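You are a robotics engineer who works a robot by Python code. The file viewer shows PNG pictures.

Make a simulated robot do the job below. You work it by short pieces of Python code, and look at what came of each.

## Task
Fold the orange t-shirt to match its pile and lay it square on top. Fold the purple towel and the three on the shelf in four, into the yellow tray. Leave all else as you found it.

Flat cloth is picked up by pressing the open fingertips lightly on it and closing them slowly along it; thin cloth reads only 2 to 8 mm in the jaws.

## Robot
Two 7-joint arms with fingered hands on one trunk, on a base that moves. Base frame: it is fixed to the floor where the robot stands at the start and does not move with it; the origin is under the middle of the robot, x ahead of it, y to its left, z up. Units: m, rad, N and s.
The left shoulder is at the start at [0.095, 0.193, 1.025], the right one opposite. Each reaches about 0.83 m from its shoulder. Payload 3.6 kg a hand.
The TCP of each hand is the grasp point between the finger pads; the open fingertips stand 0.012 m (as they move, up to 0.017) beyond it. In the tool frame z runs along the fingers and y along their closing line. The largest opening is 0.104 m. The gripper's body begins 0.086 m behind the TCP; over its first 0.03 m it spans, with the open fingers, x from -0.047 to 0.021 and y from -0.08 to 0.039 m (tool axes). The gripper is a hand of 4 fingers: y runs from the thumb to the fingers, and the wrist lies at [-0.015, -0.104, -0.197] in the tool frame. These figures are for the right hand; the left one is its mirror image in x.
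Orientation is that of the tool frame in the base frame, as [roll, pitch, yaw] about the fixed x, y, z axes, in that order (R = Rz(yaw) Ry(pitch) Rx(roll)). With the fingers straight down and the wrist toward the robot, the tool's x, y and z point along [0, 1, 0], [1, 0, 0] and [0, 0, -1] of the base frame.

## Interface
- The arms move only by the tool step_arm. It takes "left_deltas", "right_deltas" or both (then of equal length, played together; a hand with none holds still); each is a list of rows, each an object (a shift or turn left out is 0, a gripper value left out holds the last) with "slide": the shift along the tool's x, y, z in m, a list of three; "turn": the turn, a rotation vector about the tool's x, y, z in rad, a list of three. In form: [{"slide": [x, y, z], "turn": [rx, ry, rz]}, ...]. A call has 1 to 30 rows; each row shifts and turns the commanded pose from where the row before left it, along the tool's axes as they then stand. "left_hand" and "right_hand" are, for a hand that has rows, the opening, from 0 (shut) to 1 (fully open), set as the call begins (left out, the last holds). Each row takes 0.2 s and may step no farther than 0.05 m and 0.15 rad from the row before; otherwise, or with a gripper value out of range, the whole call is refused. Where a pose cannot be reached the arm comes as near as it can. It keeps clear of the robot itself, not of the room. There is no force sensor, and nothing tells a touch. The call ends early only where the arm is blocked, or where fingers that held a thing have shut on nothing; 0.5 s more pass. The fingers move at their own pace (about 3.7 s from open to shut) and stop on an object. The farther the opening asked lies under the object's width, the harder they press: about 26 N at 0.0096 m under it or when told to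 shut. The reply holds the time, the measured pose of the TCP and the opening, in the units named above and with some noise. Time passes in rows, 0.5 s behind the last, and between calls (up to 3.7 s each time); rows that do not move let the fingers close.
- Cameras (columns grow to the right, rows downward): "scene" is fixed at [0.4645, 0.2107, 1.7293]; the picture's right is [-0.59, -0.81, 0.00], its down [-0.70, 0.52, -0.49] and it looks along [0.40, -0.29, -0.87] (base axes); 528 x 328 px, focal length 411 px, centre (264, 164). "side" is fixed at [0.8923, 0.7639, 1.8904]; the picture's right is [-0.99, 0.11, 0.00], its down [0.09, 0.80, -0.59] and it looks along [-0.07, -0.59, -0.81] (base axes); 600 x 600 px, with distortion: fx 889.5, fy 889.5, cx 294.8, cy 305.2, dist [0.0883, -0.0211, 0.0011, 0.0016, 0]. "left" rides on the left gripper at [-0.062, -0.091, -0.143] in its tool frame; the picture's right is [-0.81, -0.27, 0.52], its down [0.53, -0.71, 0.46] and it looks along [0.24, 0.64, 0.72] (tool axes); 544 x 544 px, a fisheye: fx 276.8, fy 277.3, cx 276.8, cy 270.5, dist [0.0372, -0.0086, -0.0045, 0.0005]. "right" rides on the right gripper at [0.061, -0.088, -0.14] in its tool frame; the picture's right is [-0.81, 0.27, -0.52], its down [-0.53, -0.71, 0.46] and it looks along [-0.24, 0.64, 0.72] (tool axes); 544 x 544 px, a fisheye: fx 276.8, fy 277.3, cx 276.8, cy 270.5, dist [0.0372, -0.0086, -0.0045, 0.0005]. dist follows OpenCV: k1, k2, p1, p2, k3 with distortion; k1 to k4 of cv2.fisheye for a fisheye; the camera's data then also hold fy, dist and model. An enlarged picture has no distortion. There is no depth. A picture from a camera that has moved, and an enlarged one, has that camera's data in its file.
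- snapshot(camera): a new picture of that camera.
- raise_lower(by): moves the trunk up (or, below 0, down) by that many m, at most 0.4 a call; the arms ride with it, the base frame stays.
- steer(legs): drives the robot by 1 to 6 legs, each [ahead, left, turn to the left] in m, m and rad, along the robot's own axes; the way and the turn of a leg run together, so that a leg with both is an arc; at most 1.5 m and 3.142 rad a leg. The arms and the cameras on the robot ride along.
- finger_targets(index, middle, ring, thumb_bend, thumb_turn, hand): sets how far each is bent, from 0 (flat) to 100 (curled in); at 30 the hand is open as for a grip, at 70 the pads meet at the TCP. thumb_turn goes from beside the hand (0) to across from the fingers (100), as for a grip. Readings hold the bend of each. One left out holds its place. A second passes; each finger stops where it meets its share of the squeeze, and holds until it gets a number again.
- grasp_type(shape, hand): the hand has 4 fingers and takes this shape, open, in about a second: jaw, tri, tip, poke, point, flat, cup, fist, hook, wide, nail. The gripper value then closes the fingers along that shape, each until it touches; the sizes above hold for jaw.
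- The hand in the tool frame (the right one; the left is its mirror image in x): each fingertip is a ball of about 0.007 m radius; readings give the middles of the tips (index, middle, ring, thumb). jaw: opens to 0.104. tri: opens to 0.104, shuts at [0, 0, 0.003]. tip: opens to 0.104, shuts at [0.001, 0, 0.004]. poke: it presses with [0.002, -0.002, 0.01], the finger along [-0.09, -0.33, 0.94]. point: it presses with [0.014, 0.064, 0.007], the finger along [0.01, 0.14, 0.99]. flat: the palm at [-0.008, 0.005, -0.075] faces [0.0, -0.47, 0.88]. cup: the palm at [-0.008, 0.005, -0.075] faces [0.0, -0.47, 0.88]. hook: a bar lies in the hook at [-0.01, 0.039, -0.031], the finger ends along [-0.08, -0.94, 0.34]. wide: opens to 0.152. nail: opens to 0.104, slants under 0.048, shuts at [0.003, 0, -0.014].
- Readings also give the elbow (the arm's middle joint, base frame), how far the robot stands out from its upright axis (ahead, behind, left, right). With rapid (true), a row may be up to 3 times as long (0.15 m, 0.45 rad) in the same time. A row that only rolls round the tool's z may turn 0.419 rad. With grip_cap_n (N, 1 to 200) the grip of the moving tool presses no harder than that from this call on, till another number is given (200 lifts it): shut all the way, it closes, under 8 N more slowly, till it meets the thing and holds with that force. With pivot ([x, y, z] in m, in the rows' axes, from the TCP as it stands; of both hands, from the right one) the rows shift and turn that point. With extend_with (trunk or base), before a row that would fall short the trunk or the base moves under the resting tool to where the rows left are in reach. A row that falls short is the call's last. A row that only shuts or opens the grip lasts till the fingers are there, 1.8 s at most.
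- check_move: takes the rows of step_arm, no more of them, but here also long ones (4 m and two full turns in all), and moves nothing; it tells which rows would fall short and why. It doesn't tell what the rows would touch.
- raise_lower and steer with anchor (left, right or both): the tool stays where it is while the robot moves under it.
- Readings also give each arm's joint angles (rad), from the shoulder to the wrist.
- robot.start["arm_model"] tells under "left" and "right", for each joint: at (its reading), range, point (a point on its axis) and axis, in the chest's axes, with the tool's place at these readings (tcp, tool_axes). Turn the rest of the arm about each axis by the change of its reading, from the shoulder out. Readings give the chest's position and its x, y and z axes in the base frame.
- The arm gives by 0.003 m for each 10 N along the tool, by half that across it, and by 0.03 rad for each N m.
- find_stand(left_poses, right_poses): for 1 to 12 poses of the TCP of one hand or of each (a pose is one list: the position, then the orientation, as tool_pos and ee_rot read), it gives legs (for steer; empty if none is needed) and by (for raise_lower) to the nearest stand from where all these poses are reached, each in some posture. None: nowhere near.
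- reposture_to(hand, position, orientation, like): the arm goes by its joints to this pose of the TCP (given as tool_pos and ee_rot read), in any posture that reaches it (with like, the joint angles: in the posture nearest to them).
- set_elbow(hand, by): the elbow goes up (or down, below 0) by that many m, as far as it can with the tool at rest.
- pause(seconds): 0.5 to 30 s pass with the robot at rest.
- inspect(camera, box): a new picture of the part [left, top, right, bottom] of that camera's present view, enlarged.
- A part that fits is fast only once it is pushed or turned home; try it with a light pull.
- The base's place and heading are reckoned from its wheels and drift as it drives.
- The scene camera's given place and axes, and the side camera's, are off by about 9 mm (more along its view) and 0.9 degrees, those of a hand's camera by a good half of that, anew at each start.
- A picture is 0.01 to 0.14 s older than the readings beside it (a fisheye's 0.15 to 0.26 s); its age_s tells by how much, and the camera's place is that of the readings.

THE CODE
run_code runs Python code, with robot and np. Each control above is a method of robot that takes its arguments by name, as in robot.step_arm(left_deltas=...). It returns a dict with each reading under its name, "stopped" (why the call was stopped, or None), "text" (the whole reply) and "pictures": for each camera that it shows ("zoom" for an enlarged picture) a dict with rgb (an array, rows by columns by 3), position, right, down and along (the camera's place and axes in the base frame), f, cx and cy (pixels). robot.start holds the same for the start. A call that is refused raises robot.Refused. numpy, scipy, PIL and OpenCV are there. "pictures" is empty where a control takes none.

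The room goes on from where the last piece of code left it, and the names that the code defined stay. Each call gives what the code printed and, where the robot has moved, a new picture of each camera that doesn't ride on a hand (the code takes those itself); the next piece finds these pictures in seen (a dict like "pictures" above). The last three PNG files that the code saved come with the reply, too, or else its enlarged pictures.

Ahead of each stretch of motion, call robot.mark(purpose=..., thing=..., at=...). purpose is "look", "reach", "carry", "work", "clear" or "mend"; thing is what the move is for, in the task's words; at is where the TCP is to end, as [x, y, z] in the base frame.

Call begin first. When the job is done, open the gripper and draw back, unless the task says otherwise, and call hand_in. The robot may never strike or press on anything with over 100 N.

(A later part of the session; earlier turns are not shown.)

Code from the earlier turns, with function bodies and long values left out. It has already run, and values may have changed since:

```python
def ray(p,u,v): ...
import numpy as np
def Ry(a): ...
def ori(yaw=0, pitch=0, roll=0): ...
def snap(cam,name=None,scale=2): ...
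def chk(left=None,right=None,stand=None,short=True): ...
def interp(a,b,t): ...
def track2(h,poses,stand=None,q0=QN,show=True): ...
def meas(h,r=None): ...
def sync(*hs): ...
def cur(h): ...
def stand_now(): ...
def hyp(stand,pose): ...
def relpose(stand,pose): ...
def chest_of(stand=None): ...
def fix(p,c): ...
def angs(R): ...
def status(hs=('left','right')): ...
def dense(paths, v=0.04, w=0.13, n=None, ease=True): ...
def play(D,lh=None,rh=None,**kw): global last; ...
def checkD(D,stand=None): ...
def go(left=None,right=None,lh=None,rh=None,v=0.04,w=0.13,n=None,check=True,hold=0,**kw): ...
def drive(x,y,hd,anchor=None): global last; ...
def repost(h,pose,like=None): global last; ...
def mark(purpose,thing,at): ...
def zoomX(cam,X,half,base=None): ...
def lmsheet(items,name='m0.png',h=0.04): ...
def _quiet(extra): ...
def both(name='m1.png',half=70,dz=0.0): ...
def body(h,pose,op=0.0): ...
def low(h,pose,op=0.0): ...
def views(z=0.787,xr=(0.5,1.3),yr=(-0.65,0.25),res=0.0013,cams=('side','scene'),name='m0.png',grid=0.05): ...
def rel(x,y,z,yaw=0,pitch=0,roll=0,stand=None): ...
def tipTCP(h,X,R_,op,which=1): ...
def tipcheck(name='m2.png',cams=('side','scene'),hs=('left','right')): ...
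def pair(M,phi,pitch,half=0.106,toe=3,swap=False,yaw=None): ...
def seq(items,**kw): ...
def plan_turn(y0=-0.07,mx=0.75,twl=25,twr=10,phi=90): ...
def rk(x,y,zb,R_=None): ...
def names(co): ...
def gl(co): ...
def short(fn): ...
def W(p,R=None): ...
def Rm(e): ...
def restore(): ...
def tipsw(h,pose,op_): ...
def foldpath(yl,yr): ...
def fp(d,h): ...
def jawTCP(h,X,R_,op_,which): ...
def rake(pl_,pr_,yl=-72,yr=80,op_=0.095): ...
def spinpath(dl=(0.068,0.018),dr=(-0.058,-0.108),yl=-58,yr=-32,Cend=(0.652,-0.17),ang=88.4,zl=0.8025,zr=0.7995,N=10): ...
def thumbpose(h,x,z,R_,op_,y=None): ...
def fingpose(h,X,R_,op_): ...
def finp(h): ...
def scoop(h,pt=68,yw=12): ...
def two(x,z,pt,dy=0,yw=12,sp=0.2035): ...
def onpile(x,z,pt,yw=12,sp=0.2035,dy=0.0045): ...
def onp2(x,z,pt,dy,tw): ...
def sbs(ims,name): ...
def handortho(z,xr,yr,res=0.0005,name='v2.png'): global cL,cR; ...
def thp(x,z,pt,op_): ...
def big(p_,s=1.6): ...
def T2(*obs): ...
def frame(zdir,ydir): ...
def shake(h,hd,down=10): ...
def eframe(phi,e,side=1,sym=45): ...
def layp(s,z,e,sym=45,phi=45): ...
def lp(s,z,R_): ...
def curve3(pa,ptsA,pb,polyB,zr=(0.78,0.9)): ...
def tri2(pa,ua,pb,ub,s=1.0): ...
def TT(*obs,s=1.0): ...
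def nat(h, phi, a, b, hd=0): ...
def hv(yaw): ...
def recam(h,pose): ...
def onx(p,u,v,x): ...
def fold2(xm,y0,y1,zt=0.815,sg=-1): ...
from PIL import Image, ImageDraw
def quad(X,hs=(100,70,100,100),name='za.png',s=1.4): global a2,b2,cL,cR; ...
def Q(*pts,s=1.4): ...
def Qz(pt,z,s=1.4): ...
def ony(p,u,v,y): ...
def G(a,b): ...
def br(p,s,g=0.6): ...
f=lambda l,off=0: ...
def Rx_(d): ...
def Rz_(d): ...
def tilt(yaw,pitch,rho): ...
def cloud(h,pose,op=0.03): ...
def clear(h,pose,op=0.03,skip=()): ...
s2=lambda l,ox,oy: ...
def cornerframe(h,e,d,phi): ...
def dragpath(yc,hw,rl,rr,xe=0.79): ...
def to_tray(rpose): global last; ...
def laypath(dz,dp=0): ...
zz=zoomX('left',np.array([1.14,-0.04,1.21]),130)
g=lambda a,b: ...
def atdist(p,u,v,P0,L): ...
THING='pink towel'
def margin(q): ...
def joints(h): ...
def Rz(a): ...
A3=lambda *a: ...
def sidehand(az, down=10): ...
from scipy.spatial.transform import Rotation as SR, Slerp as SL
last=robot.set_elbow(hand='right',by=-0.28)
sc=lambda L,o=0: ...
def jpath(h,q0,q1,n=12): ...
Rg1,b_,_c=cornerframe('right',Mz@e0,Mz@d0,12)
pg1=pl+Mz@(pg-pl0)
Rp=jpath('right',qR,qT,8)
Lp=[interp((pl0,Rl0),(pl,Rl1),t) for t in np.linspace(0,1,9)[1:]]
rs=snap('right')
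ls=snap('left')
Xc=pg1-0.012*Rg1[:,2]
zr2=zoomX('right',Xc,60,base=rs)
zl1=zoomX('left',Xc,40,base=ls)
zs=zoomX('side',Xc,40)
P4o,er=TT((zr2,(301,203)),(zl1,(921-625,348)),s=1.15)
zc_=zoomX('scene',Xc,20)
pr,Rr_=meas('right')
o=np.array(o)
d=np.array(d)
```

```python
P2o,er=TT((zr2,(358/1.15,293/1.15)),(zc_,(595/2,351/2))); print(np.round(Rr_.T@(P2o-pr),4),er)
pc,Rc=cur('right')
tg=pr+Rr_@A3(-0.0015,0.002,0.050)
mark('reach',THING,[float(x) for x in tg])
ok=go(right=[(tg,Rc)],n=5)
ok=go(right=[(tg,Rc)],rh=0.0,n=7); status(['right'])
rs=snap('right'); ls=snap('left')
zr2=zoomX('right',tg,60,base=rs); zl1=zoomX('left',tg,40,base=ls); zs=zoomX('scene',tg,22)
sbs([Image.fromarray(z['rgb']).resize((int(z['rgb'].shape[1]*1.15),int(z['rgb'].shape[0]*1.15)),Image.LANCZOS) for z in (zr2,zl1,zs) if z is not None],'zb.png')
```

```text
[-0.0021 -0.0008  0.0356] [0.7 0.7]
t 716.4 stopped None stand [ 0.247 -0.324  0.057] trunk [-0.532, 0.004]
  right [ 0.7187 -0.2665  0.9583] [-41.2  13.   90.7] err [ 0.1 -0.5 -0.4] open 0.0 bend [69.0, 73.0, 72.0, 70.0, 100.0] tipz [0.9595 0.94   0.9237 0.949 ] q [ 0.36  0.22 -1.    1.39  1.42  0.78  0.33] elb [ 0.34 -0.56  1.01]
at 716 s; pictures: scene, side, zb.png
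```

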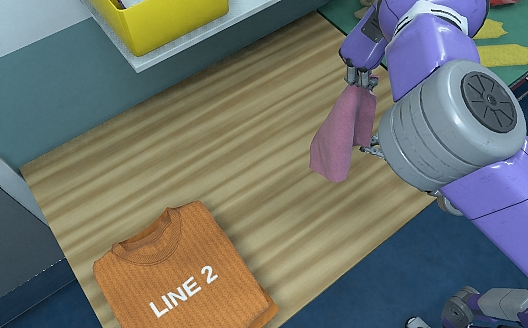

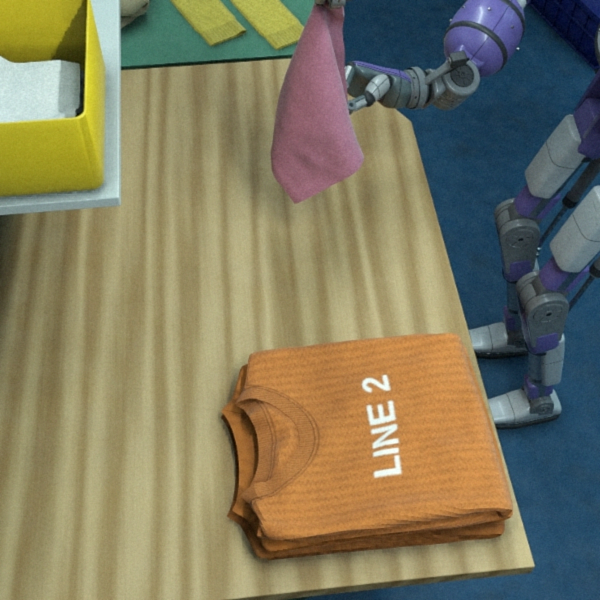

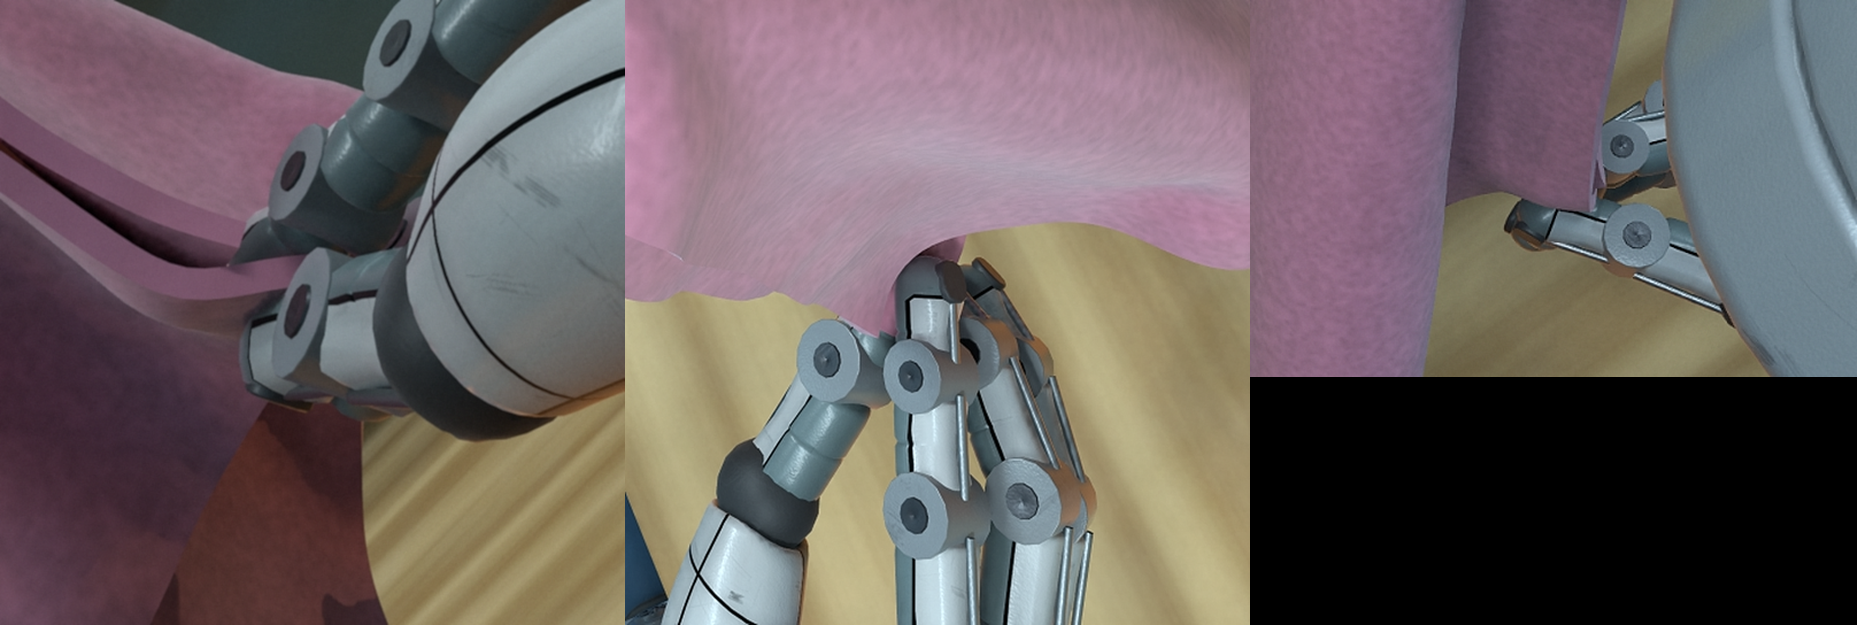

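```python
def lowtrack(h,poses,stand,q0,show=True):
    global last
    keep=last; l2=dict(last); b=np.array(last['robot x, y, heading'])
    l2['chest position']=[b[0]+0.0594,b[1],1.1298]; l2['chest axes']=[[0.8525,0,-0.5227],[0,1,0],[0.5227,0,0.8525]]
    last=l2
    try: return track2(h,poses,stand,q0,show)
    finally: last=keep
print(last['robot x, y, heading'],last['chest position'],last['chest axes'])
qL=joints('left'); qR=joints('right')
yc=-0.25; st=(0.09,-0.25,0)
def lo(yaw,pit,rho=0):  # left hand, thumb on the inner side; rho tips the ridge down forward
    return Ry(rho)@ori(yaw,pit,0)
for yaw_ in (90,70):
  print(yaw_)
  P_=[(A3(x,yc+0.12,z),lo(yaw_,p2_)) for x,z,p2_ in ((0.524,1.0,-40),(0.60,0.95,-40),(0.70,0.90,-40),(0.78,0.885,-40),(0.70,0.888,-45),(0.65,0.868,-50),(0.62,0.806,-55))]
  a_=lowtrack('left',P_,st,qL)
```

```text
[0.2451, -0.3266, 0.001] [0.2318, -0.3242, 1.3122] [[0.9904, -0.0007, -0.1379], [0.0007, 1.0, 0.0], [0.1379, -0.0001, 0.9904]]
90
left [ 0.52 -0.13  1.  ] err 0.000 [ 2.27  0.9  -1.41  2.07  1.8  -1.72  2.77] elbow [0.38 0.17 1.16] wrist [ 0.51 -0.08  1.22]
left [ 0.6  -0.13  0.95] err 0.000 [ 2.12  0.78 -1.42  1.79  1.63 -1.68  2.58] elbow [0.41 0.14 1.12] wrist [ 0.59 -0.08  1.17]
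left [ 0.7  -0.13  0.9 ] err 0.000 [ 2.01  0.55 -1.38  1.26  1.48 -1.64  2.28] elbow [0.45 0.08 1.09] wrist [ 0.69 -0.08  1.12]
left [ 0.78 -0.13  0.88] err 0.000 [ 2.03  0.15 -1.25  0.42  1.3  -1.6   1.82] elbow [ 0.48 -0.04  1.1 ] wrist [ 0.76 -0.08  1.1 ]
left [ 0.7  -0.13  0.89] err 0.000 [ 1.86  0.55 -1.17  1.26  1.39 -1.67  2.23] elbow [0.44 0.08 1.06] wrist [ 0.69 -0.06  1.1 ]
left [ 0.65 -0.13  0.87] err 0.000 [ 1.77  0.72 -1.18  1.55  1.47 -1.55  2.33] elbow [0.41 0.13 1.04] wrist [ 0.64 -0.05  1.07]
left [ 0.62 -0.13  0.81] err 0.000 [ 1.58  0.8  -1.17  1.63  1.44 -1.38  2.3 ] elbow [0.38 0.15 1.01] wrist [ 0.61 -0.03  1.  ]
70
left [ 0.52 -0.13  1.  ] err 0.000 [ 2.24  0.88 -1.39  2.    1.8  -1.75  2.38] elbow [0.39 0.16 1.15] wrist [ 0.53 -0.08  1.22]
left [ 0.6  -0.13  0.95] err 0.000 [ 2.11  0.75 -1.41  1.71  1.63 -1.7   2.18] elbow [0.41 0.13 1.12] wrist [ 0.6  -0.08  1.17]
left [ 0.7  -0.13  0.9 ] err 0.000 [ 2.02  0.5  -1.38  1.15  1.48 -1.65  1.86] elbow [0.45 0.07 1.1 ] wrist [ 0.7  -0.08  1.12]
left [ 0.78 -0.13  0.88] err 0.019 [ 2.01  0.13 -1.1   0.4   1.15 -1.64  1.45] elbow [ 0.48 -0.04  1.1 ] wrist [ 0.77 -0.08  1.1 ]
left [ 0.7  -0.13  0.89] err 0.000 [ 1.84  0.46 -1.06  1.1   1.31 -1.75  1.78] elbow [0.45 0.06 1.05] wrist [ 0.71 -0.06  1.1 ]
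left [ 0.65 -0.13  0.87] err 0.000 [ 1.79  0.64 -1.17  1.38  1.49 -1.64  1.91] elbow [0.42 0.11 1.04] wrist [ 0.66 -0.05  1.07]
left [ 0.62 -0.13  0.81] err 0.000 [ 1.65  0.72 -1.2   1.45  1.52 -1.48  1.87] elbow [0.4  0.13 1.01] wrist [ 0.64 -0.03  1.  ]
at 716 s; pictures: none, as the robot has not moved
```

```python
pl0,Rl0=cur('left'); pr0,Rr0=cur('right')
Le=(A3(0.69,-0.21,1.17),ori(88,-40,0)); Re=(A3(0.69,-0.435,1.17),ori(0,5,12))
qT=track2('right',[Re],None,np.array([1.0,1.2,-0.6,1.9,1.4,-1.2,0.5]))[-1][0]
J=jpath('right',qR,qT,10)
Lp=[];Rp=[]
for i,(p_,R_) in enumerate(J):
    t=(i+1)/10; l_=interp((pl0,Rl0),Le,t)
    v0=pr0-pl0; v1=Re[0]-Le[0]; a0=v0/np.linalg.norm(v0); a1=v1/np.linalg.norm(v1); om=np.arccos(a0@a1)
    u_=(np.sin((1-t)*om)*a0+np.sin(t*om)*a1)/np.sin(om); rad=0.225+(np.linalg.norm(v0)-0.225)*max(0,1-2.5*t)
    Lp.append(l_); Rp.append((l_[0]+rad*u_,R_))
    print(np.round(p_,3),np.round(Rp[-1][0],3),np.round(R_[:,2],2))
print(chk(Lp,Rp))
sl=SL([0,1],SR.from_matrix([Rr0,Re[1]])); Rp2=[(p_,sl((i+1)/10).as_matrix()) for i,(p_,_R) in enumerate(Rp)]
print(chk(Lp,Rp2)); a_=track2('right',Rp2,None,qR)
```

```text
right [ 0.69 -0.44  1.17] err 0.000 [ 1.4   0.9  -1.06  2.22  0.94 -1.47  1.26] elbow [ 0.46 -0.74  1.26] wrist [ 0.57 -0.49  1.35]
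[ 0.729 -0.24   1.006] [ 0.714 -0.296  0.97 ] [0.47 0.88 0.03]
[ 0.727 -0.22   1.044] [ 0.711 -0.323  0.984] [ 0.27  0.96 -0.02]
[ 0.718 -0.21   1.073] [ 0.707 -0.347  1.002] [ 0.1   0.99 -0.12]
[ 0.706 -0.21   1.091] [ 0.704 -0.367  1.023] [-0.04  0.96 -0.27]
[ 0.696 -0.222  1.101] [ 0.701 -0.387  1.042] [-0.12  0.9  -0.43]
[ 0.689 -0.246  1.108] [ 0.699 -0.405  1.065] [-0.15  0.79 -0.59]
[ 0.687 -0.281  1.115] [ 0.696 -0.418  1.089] [-0.14  0.66 -0.73]
[ 0.689 -0.326  1.126] [ 0.694 -0.428  1.115] [-0.09  0.52 -0.85]
[ 0.691 -0.378  1.144] [ 0.692 -0.433  1.142] [-0.01  0.37 -0.93]
[ 0.69  -0.435  1.17 ] [ 0.69  -0.435  1.17 ] [ 0.09  0.21 -0.97]
right hand would fall short: row 8, 9, 10 (row 8: joint 3 at its end (1 is at the shoulder); short by 0.012 m and 0.087 rad; another posture of the arm reaches the last pose)
right hand would fall short: row 7, 8, 9, 10 (row 7: joint 3, 5 at its end (1 is at the shoulder); short by 0.026 m and 0.14 rad; another posture of the arm reaches the last pose)
right [ 0.71 -0.3   0.97] err 0.000 [ 0.23  0.28 -0.78  1.61  1.55  0.51  0.02] elbow [ 0.3  -0.58  1.01] wrist [ 0.51 -0.39  0.95]
right [ 0.71 -0.32  0.98] err 0.000 [ 0.22  0.41 -0.75  1.8   2.    0.46 -0.45] elbow [ 0.3  -0.62  1.02] wrist [ 0.51 -0.43  0.99]
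right [ 0.71 -0.35  1.  ] err 0.000 [ 0.42  0.66 -0.96  1.95  2.36  0.65 -0.63] elbow [ 0.34 -0.69  1.06] wrist [ 0.51 -0.46  1.03]
right [ 0.7  -0.37  1.02] err 0.000 [ 0.66  0.84 -1.17  2.09  2.63  0.77 -0.73] elbow [ 0.38 -0.73  1.12] wrist [ 0.52 -0.48  1.08]
right [ 0.7  -0.39  1.04] err 0.000 [ 1.08  0.98 -1.54  2.18  2.83  0.86 -0.7 ] elbow [ 0.42 -0.76  1.19] wrist [ 0.52 -0.5   1.12]
right [ 0.7  -0.4   1.06] err 0.017 [ 2.02  0.81 -2.54  2.27  2.83  0.94 -0.19] elbow [ 0.48 -0.73  1.36] wrist [ 0.52 -0.52  1.16]
right [ 0.7  -0.42  1.09] err 0.055 [ 2.07  0.9  -2.54  2.26  2.83  0.81 -0.32] elbow [ 0.46 -0.75  1.36] wrist [ 0.53 -0.54  1.18]
right [ 0.69 -0.43  1.12] err 0.105 [ 2.11  0.97 -2.54  2.25  2.83  0.7  -0.44] elbow [ 0.44 -0.76  1.36] wrist [ 0.54 -0.55  1.19]
right [ 0.69 -0.43  1.14] err 0.159 [ 2.15  0.99 -2.54  2.22  2.83  0.61 -0.52] elbow [ 0.43 -0.77  1.37] wrist [ 0.55 -0.56  1.2 ]
right [ 0.69 -0.44  1.17] err 0.213 [ 2.23  0.94 -2.54  2.06  2.83  0.33 -0.49] elbow [ 0.44 -0.76  1.39] wrist [ 0.6  -0.58  1.23]
at 716 s; pictures: scene, side
```

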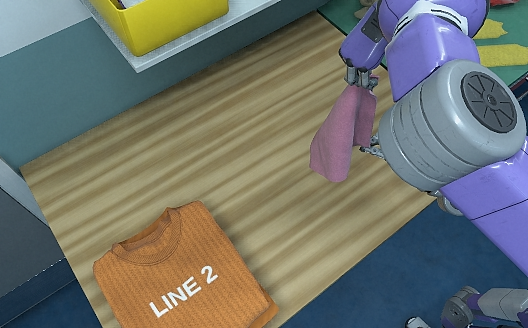

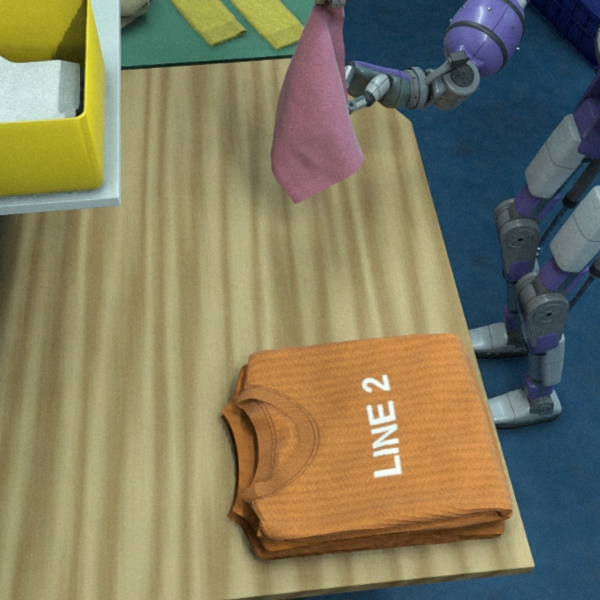

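```python
qM=track2('right',[(A3(0.715,-0.385,1.055),sidehand(80,20))],None,np.array([0.38,0.72,-0.45,1.92,1.06,-0.49,1.05]))[-1][0]
J=jpath('right',qR,qM,7)
m_=J[-1]
Rp=J+[(p_,interp(m_,Re,t)[1]) for p_,t in ((A3(0.708,-0.408,1.085),0.25),(A3(0.70,-0.424,1.115),0.5),(A3(0.695,-0.432,1.143),0.75),(Re[0],1.0))]
Lp=[interp((pl0,Rl0),Le,t) for t in np.linspace(0,1,12)[1:]]
for l_,r_ in zip(Lp,Rp): print(np.round(r_[0],3),round(np.linalg.norm(l_[0]-r_[0]),3))
print(chk(Lp,Rp))
```

```text
right [ 0.72 -0.38  1.06] err 0.000 [ 0.35  0.67 -0.44  1.95  0.97 -0.51  1.09] elbow [ 0.33 -0.7   1.07] wrist [ 0.58 -0.55  1.11]
[ 0.725 -0.275  0.979] 0.223
[ 0.728 -0.285  0.999] 0.205
[ 0.728 -0.298  1.016] 0.192
[ 0.726 -0.314  1.029] 0.186
[ 0.723 -0.333  1.04 ] 0.188
[ 0.719 -0.357  1.048] 0.197
[ 0.715 -0.385  1.055] 0.213
[ 0.708 -0.408  1.085] 0.217
[ 0.7   -0.424  1.115] 0.221
[ 0.695 -0.432  1.143] 0.223
[ 0.69  -0.435  1.17 ] 0.225
every row is in reach
at 716 s; pictures: scene, side
```

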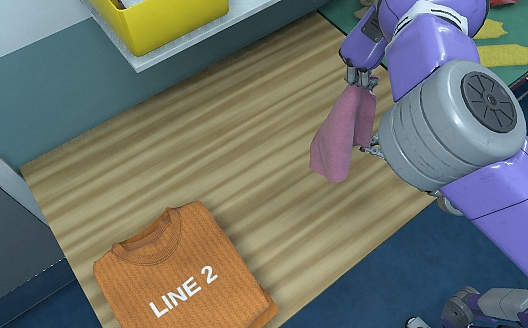

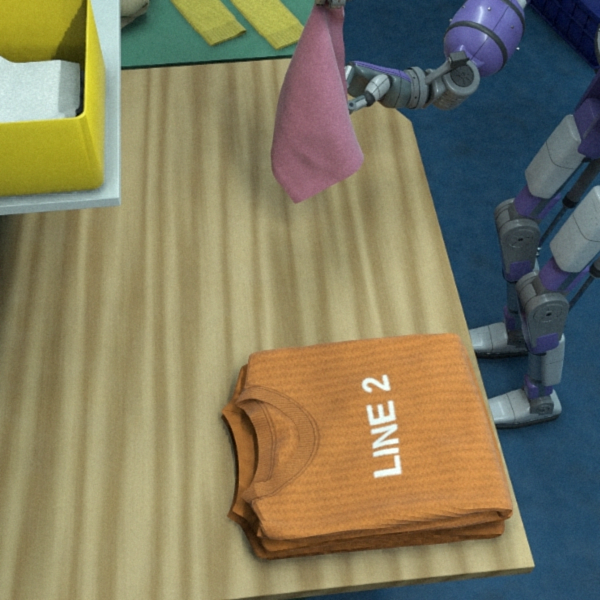

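```python
mark('work',THING,[0.69,-0.435,1.17])
ok=go(left=Lp,right=Rp,v=0.025,w=0.12); status()
```

```text
t 720.7 stopped None stand [ 0.247 -0.324  0.057] trunk [-0.532, 0.004]
  left [ 0.6899 -0.209   1.172 ] [ 87.9 -40.1  -0. ] err [-0.1  1.   2. ] open 0.0 bend [69.0, 71.0, 72.0, 70.0, 100.0] tipz [1.1592 1.1593 1.1657 1.167 ] q [ 2.03  0.74 -1.75  1.74  1.84 -1.53  2.51] elb [0.49 0.06 1.38]
  right [ 0.6901 -0.4357  1.1699] [-0.1  5.  12. ] err [ 0.1 -0.7 -0.1] open 0.0 bend [68.0, 73.0, 72.0, 70.0, 100.0] tipz [1.1595 1.1585 1.156  1.1597] q [ 1.05  0.68 -0.62  2.22  0.79 -1.73  1.03] elb [ 0.47 -0.7   1.17]
at 721 s; pictures: scene, side
```

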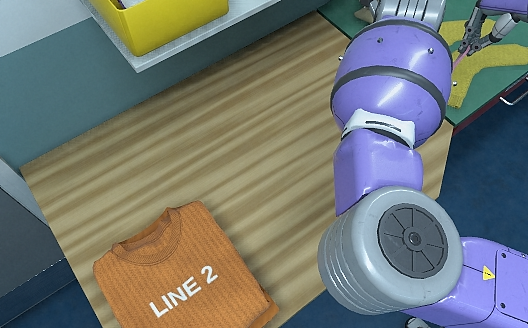

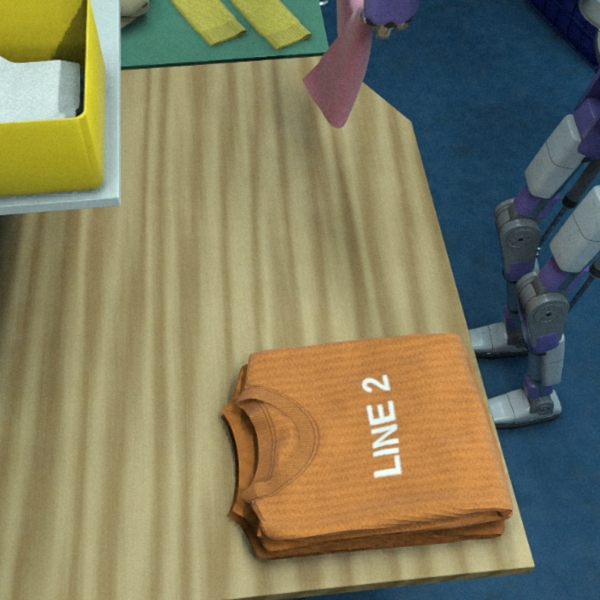

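```python
rs=snap('right'); ls=snap('left')
quad((0.69,-0.32,1.05),hs=(125,80,170,170),name='za.png')
```

```text
at 722 s; pictures: za.png
```

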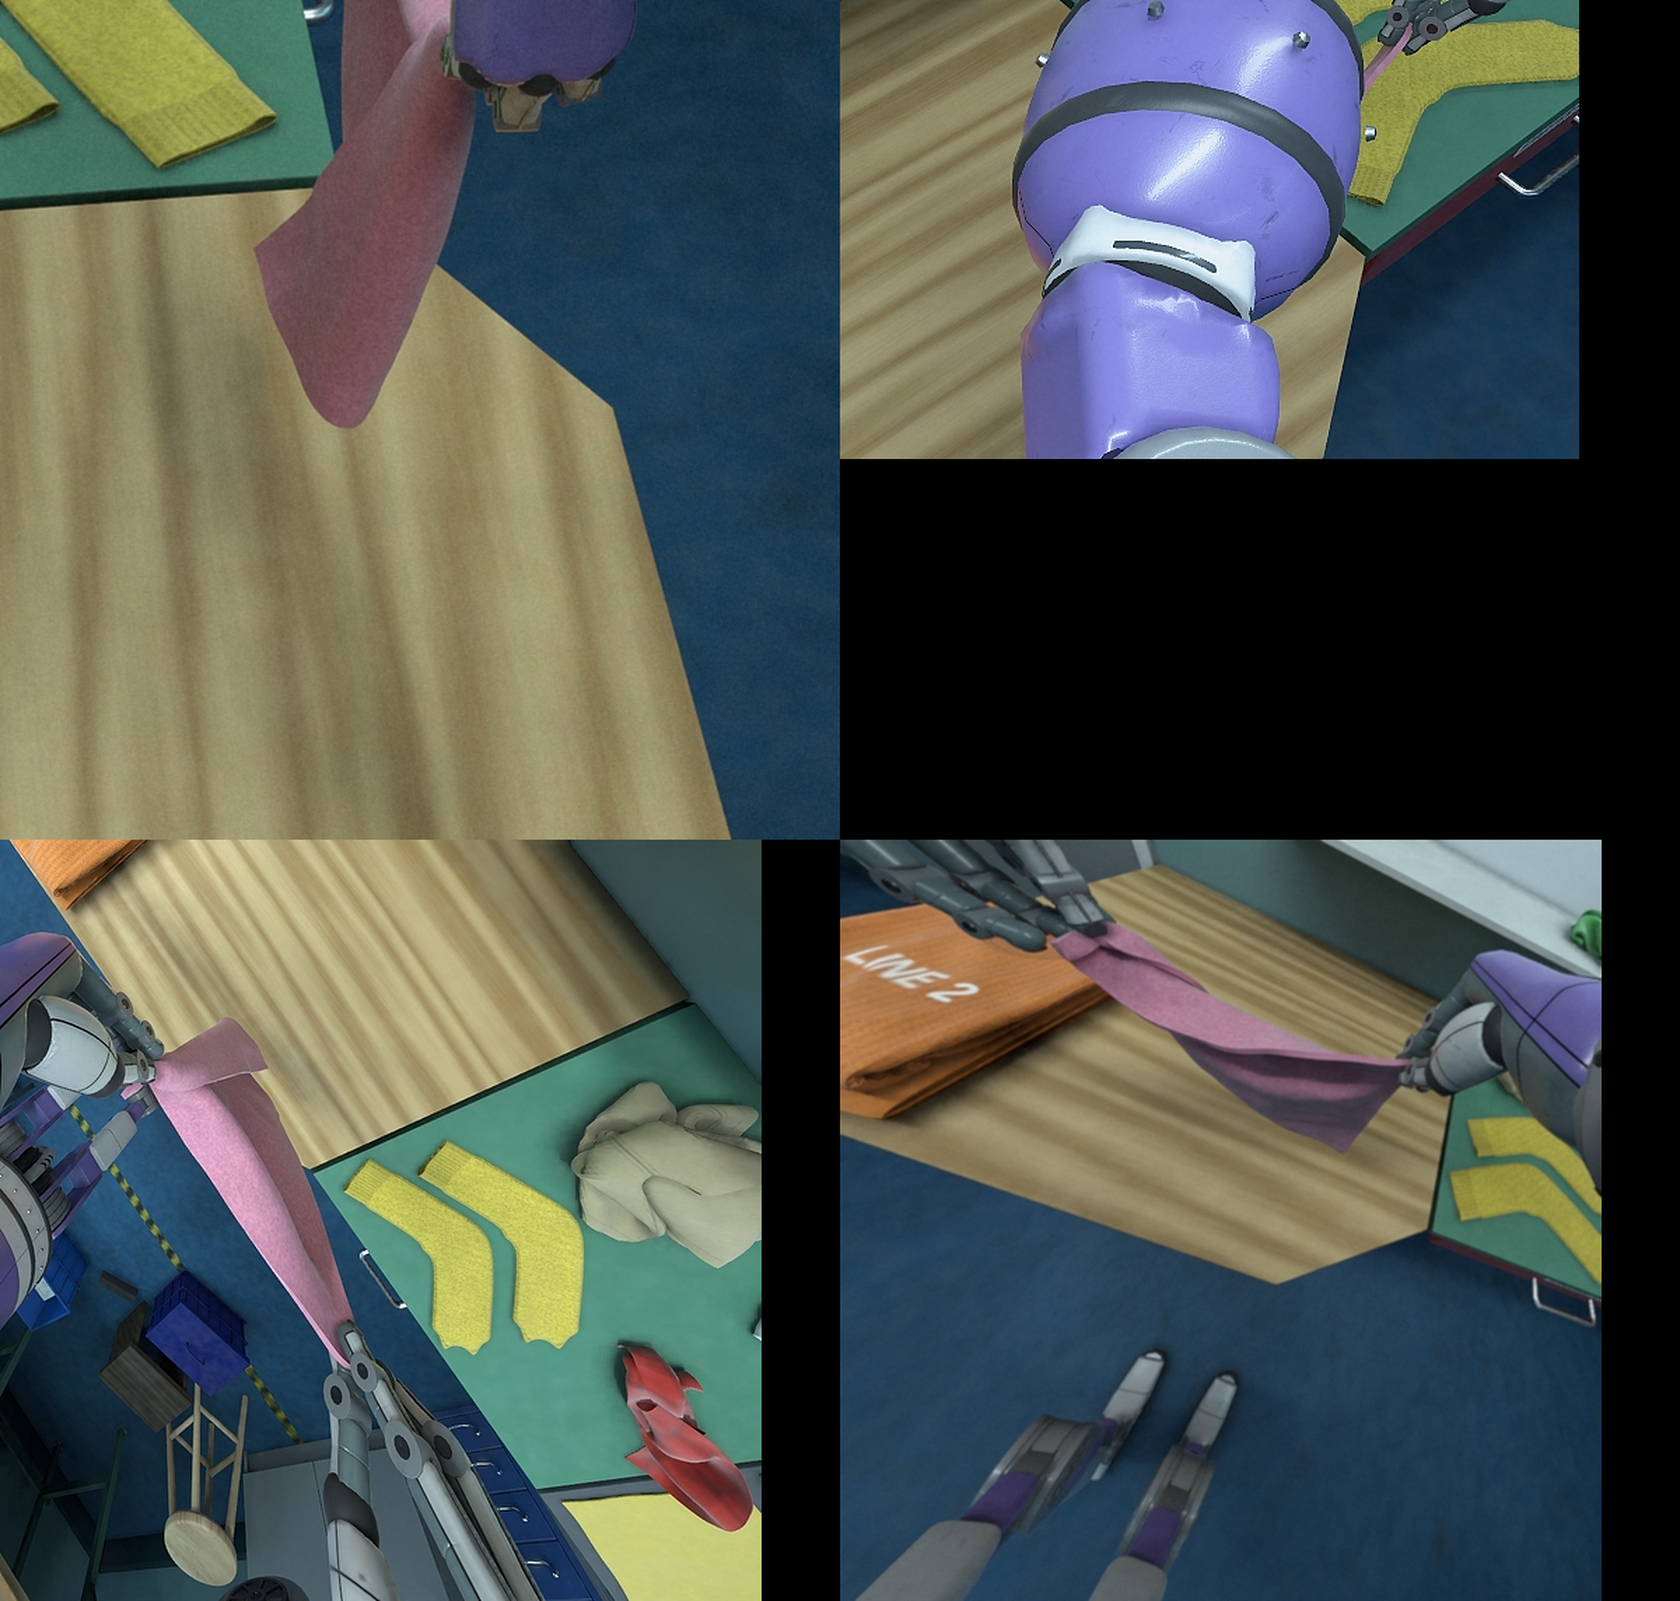

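```python
pl0,Rl0=cur('left'); pr0,Rr0=cur('right'); qL=joints('left'); qR=joints('right')
Re=(A3(0.77,-0.44,1.205),ori(50,48,0))
Lp=[];Rp=[]
for t in np.linspace(0,1,6)[1:]:
    r_=interp((pr0,Rr0),Re,t); an=np.radians(56*t)
    Rp.append(r_); Lp.append((r_[0]+0.226*A3(0,np.cos(an),-np.sin(an)),ori(88,-40-28*t,0)))
print(chk(Lp,Rp)); a_=track2('left',Lp,None,qL); a_=track2('right',Rp,None,qR)
```

```text
every row is in reach
left [ 0.71 -0.21  1.13] err 0.000 [ 1.74  0.77 -1.5   1.69  1.7  -1.54  2.47] elbow [0.5  0.07 1.32] wrist [ 0.69 -0.15  1.35]
left [ 0.72 -0.23  1.1 ] err 0.000 [ 1.59  0.74 -1.42  1.62  1.65 -1.46  2.4 ] elbow [0.5  0.06 1.28] wrist [ 0.71 -0.14  1.3 ]
left [ 0.74 -0.25  1.07] err 0.000 [ 1.45  0.68 -1.33  1.52  1.61 -1.39  2.33] elbow [0.51 0.05 1.25] wrist [ 0.73 -0.14  1.26]
left [ 0.75 -0.28  1.04] err 0.000 [ 1.33  0.59 -1.24  1.39  1.58 -1.34  2.25] elbow [0.51 0.02 1.22] wrist [ 0.74 -0.15  1.22]
left [ 0.77 -0.31  1.02] err 0.000 [ 1.24  0.47 -1.14  1.24  1.56 -1.3   2.15] elbow [ 0.52 -0.01  1.19] wrist [ 0.76 -0.17  1.19]
right [ 0.71 -0.44  1.18] err 0.000 [ 1.15  0.91 -0.81  2.23  0.85 -1.33  1.02] elbow [ 0.44 -0.75  1.22] wrist [ 0.57 -0.52  1.33]
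right [ 0.72 -0.44  1.18] err 0.000 [ 1.12  1.01 -0.85  2.2   0.85 -1.01  0.88] elbow [ 0.42 -0.77  1.22] wrist [ 0.58 -0.54  1.32]
right [ 0.74 -0.44  1.19] err 0.000 [ 1.06  1.05 -0.84  2.13  0.92 -0.72  0.65] elbow [ 0.4  -0.77  1.22] wrist [ 0.59 -0.57  1.3 ]
right [ 0.75 -0.44  1.2 ] err 0.000 [ 1.06  1.08 -0.88  2.02  1.18 -0.44  0.26] elbow [ 0.4  -0.78  1.22] wrist [ 0.61 -0.59  1.28]
right [ 0.77 -0.44  1.2 ] err 0.000 [ 0.93  0.99 -0.71  1.86  1.8  -0.42 -0.55] elbow [ 0.4  -0.76  1.19] wrist [ 0.64 -0.62  1.26]
at 726 s; pictures: scene, side
```

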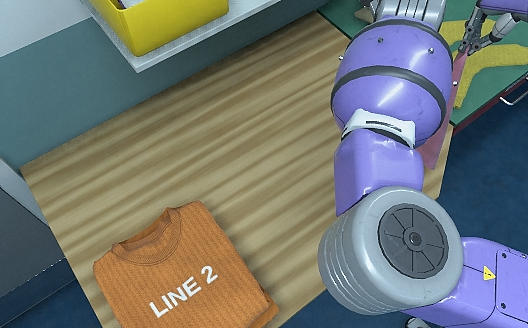

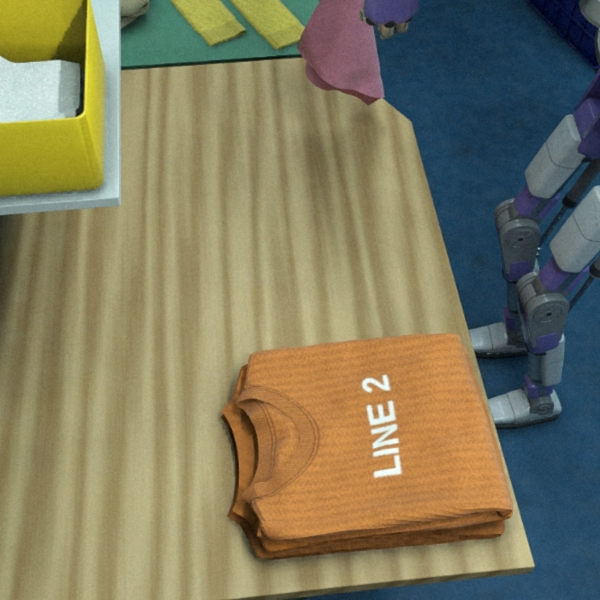

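```python
rs=snap('right'); ls=snap('left'); 
zr2=zoomX('right',(0.70,-0.30,1.05),110,base=rs); zl1=zoomX('left',(0.70,-0.30,1.05),120,base=ls); zs=zoomX('side',(0.70,-0.3,1.02),80)
sbs([Image.fromarray(z['rgb']).resize((int(z['rgb'].shape[1]*1.15),int(z['rgb'].shape[0]*1.15)),Image.LANCZOS) for z in (zr2,zl1,zs) if z is not None],'zb.png')
sbs([Image.fromarray(rs['rgb']).resize((900,900)),Image.fromarray(ls['rgb']).resize((900,900))],'zc.png')
```

```text
at 730 s; pictures: zb.png, zc.png
```

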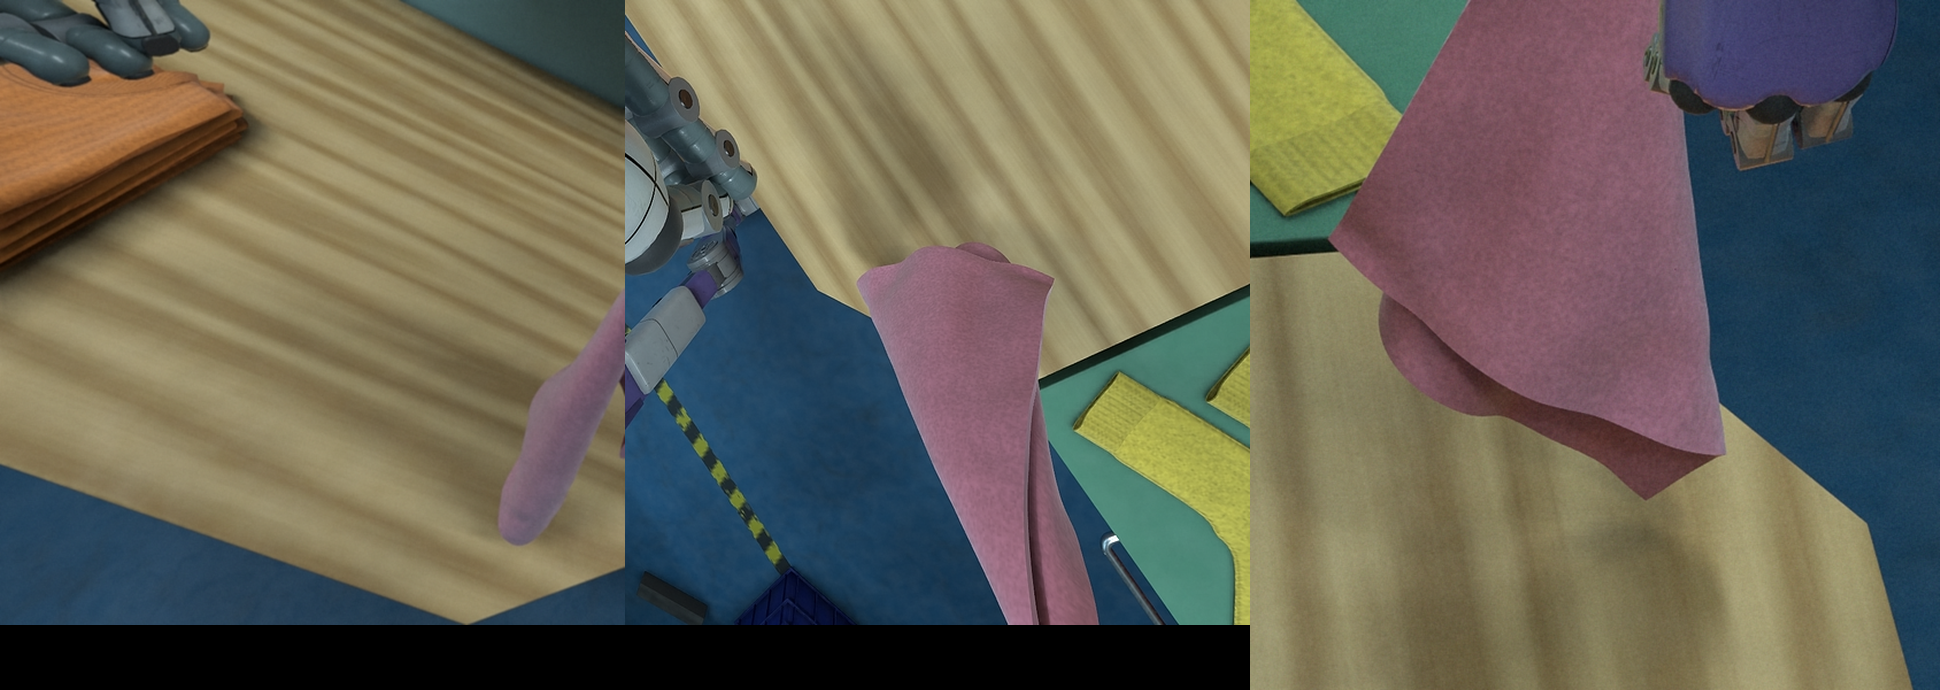

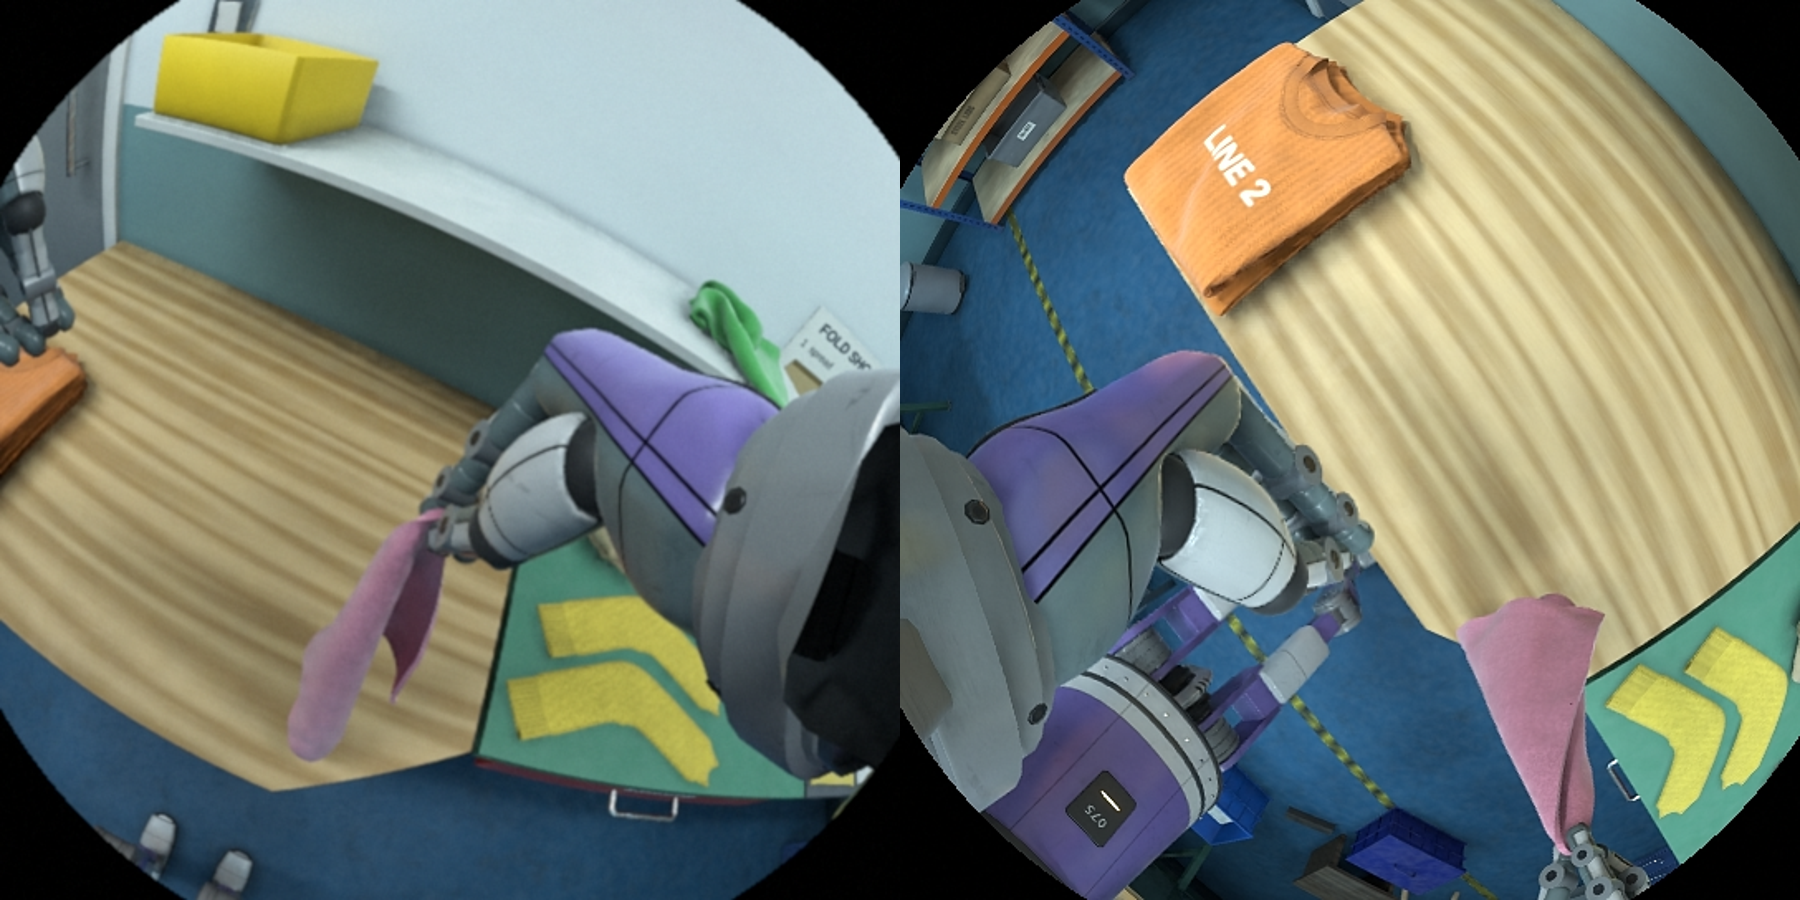

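```python
s_=1.15
P1,er=TT((zs,(1330-1250,240)),(zl1,(1053-625,280)),s=s_); print(P1,er)
e_=curve3(zs,sc([(1360,190),(1400,120),(1440,50)],1250),zl1,sc([(1053,280),(1046,310),(1041,360),(1036,400),(1030,440),(1028,520),(1035,620)],625),zr=(0.9,1.2))
b_=curve3(zs,sc([(1355,268),(1385,292),(1420,320),(1480,365)],1250),zl1,sc([(1053,280),(1030,269),(1005,262),(980,256),(955,249),(925,247),(900,262)],625),zr=(0.85,1.1))
```

```text
[ 0.7758 -0.4479  0.9207] [3.6 3.6]
(95.65217391304348, 165.21739130434784) [ 0.7706 -0.4196  0.9665] 0.0
(130.43478260869566, 104.34782608695653) [ 0.7568 -0.4106  1.0035] 0.0
(165.21739130434784, 43.47826086956522) [ 0.7425 -0.4113  1.032 ] 0.0
(91.30434782608697, 233.0434782608696) [ 0.7693 -0.4504  0.9055] 0.0
(117.3913043478261, 253.9130434782609) [ 0.7591 -0.4355  0.905 ] 0.1
(147.82608695652175, 278.26086956521743) [ 0.7464 -0.4254  0.8985] 0.1
(200.00000000000003, 317.3913043478261) [ 0.7247 -0.4079  0.889 ] 0.0
at 730 s; pictures: none, as the robot has not moved
```

```python
def sideL(az,down=10):
    a=np.radians(az); dn=np.radians(down)
    z=np.array([np.cos(a)*np.cos(dn),np.sin(a)*np.cos(dn),-np.sin(dn)]); y=np.array([-np.sin(a),np.cos(a),0.])
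    return np.column_stack([np.cross(y,z),y,z])
pl0,Rl0=cur('left'); pr0,Rr0=cur('right'); qL=joints('left'); qR=joints('right')
Rp=[(pr0+(A3(0.715,-0.44,1.195)-pr0)*t,ori(118*t,5-10*t,12)) for t in (0.25,0.5,0.75,1.0)]
Lg=(A3(0.69,-0.285,0.975),sideL(-92,18))
Lp=[interp((pl0,Rl0),Lg,t) for t in (0.25,0.5,0.75,1.0)]
r_=chk(Lp,Rp); print(r_); a_=track2('left',Lp,None,qL); a_=track2('right',Rp,None,qR)
if r_.startswith('every'):
    mark('mend',THING,[0.69,-0.37,0.955])
    ok=go(left=Lp,right=Rp,lh=0.29,v=0.03,w=0.11); status()
```

```text
every row is in reach
left [ 0.69 -0.23  1.12] err 0.000 [ 1.58  0.9  -1.38  2.02  1.36 -1.37  2.42] elbow [0.47 0.1  1.29] wrist [ 0.62 -0.15  1.32]
left [ 0.69 -0.25  1.07] err 0.000 [ 1.14  0.98 -1.17  2.13  0.96 -1.03  2.2 ] elbow [0.43 0.11 1.21] wrist [ 0.59 -0.12  1.23]
left [ 0.69 -0.27  1.02] err 0.000 [ 0.69  0.92 -0.94  2.01  0.8  -0.57  1.76] elbow [0.38 0.11 1.14] wrist [ 0.58 -0.1   1.13]
left [ 0.69 -0.28  0.98] err 0.000 [ 1.07  0.88 -1.66  1.67  1.1   0.27  1.34] elbow [0.43 0.09 1.18] wrist [ 0.59 -0.09  1.02]
right [ 0.7  -0.44  1.18] err 0.000 [ 1.29  0.89 -0.86  1.99  1.33 -1.31  0.52] elbow [ 0.46 -0.74  1.24] wrist [ 0.63 -0.54  1.36]
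right [ 0.7  -0.44  1.18] err 0.000 [ 1.42  0.79 -0.95  1.65  1.71 -1.4  -0.15] elbow [ 0.49 -0.72  1.26] wrist [ 0.7  -0.56  1.37]
right [ 0.71 -0.44  1.19] err 0.000 [ 1.55  0.59 -1.04  1.29  1.9  -1.69 -0.71] elbow [ 0.52 -0.67  1.28] wrist [ 0.76 -0.54  1.38]
right [ 0.72 -0.44  1.2 ] err 0.000 [ 1.69  0.39 -1.18  0.97  1.95 -1.96 -1.23] elbow [ 0.55 -0.61  1.31] wrist [ 0.81 -0.49  1.39]
t 738.7 stopped None stand [ 0.247 -0.324  0.057] trunk [-0.532, 0.004]
  left [ 0.6905 -0.2846  0.978 ] [ -2.1   0.2 -72. ] err [0.5 0.4 3. ] open 0.0302 bend [58.0, 58.0, 58.0, 59.0, 100.0] tipz [0.977  0.9596 0.9449 0.9701] q [ 0.75  0.86 -1.21  1.68 -0.12  0.14  2.38] elb [0.39 0.09 1.13]
  right [ 0.7148 -0.4404  1.195 ] [117.8  -4.9  12.2] err [-0.2 -0.4  0. ] open 0.0 bend [68.0, 73.0, 72.0, 70.0, 100.0] tipz [1.1843 1.1844 1.1812 1.1855] q [ 1.7   0.4  -1.22  0.97  1.98 -1.95 -1.23] elb [ 0.55 -0.61  1.32]
at 739 s; pictures: scene, side
```

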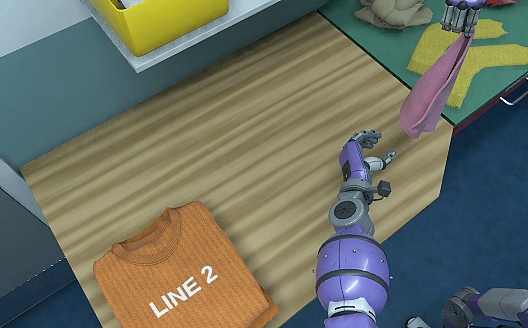

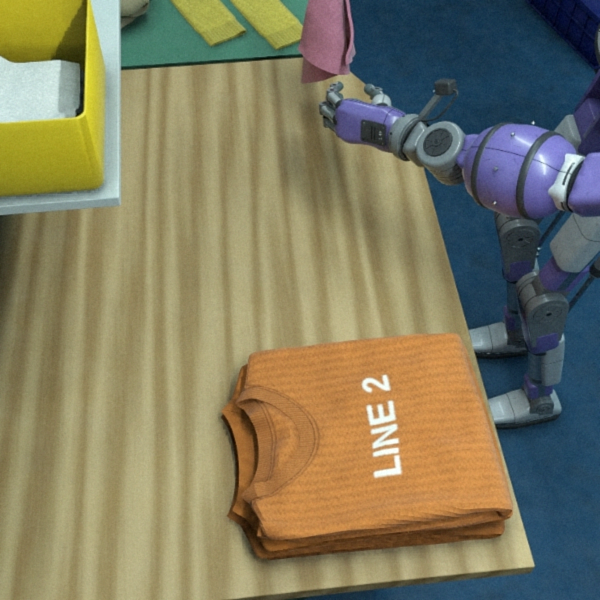

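```python
def trio(X,hs=(60,40,70),cams=('side','scene','left'),name='zb.png',s=1.15):
    global zz
    zz=[]
    for c,h in zip(cams,hs):
        b=snap(c); z=zoomX(c,X,h,base=b); zz.append(z if z is not None else b)
    sbs([Image.fromarray(z['rgb']).resize((int(z['rgb'].shape[1]*s),int(z['rgb'].shape[0]*s)),Image.LANCZOS) for z in zz],name)
def T3(*pts,s=1.15):
    offs=np.cumsum([0]+[int(z['rgb'].shape[1]*s) for z in zz]); obs=[]
    for u,v in pts:
        i=int(np.searchsorted(offs,u,side='right')-1); obs.append((zz[i],((u-offs[i])/s,v/s)))
    r=TT(*obs); print(r); return r[0]
def C3(ptsA,polyB,zr,s=1.15):
    offs=np.cumsum([0]+[int(z['rgb'].shape[1]*s) for z in zz])
    ia=int(np.searchsorted(offs,ptsA[0][0],side='right')-1); ib=int(np.searchsorted(offs,polyB[0][0],side='right')-1)
    return curve3(zz[ia],[((u-offs[ia])/s,v/s) for u,v in ptsA],zz[ib],[((u-offs[ib])/s,v/s) for u,v in polyB],zr=zr)
trio((0.70,-0.40,0.97),hs=(60,45,100))
```

```text
at 739 s; pictures: zb.png
```

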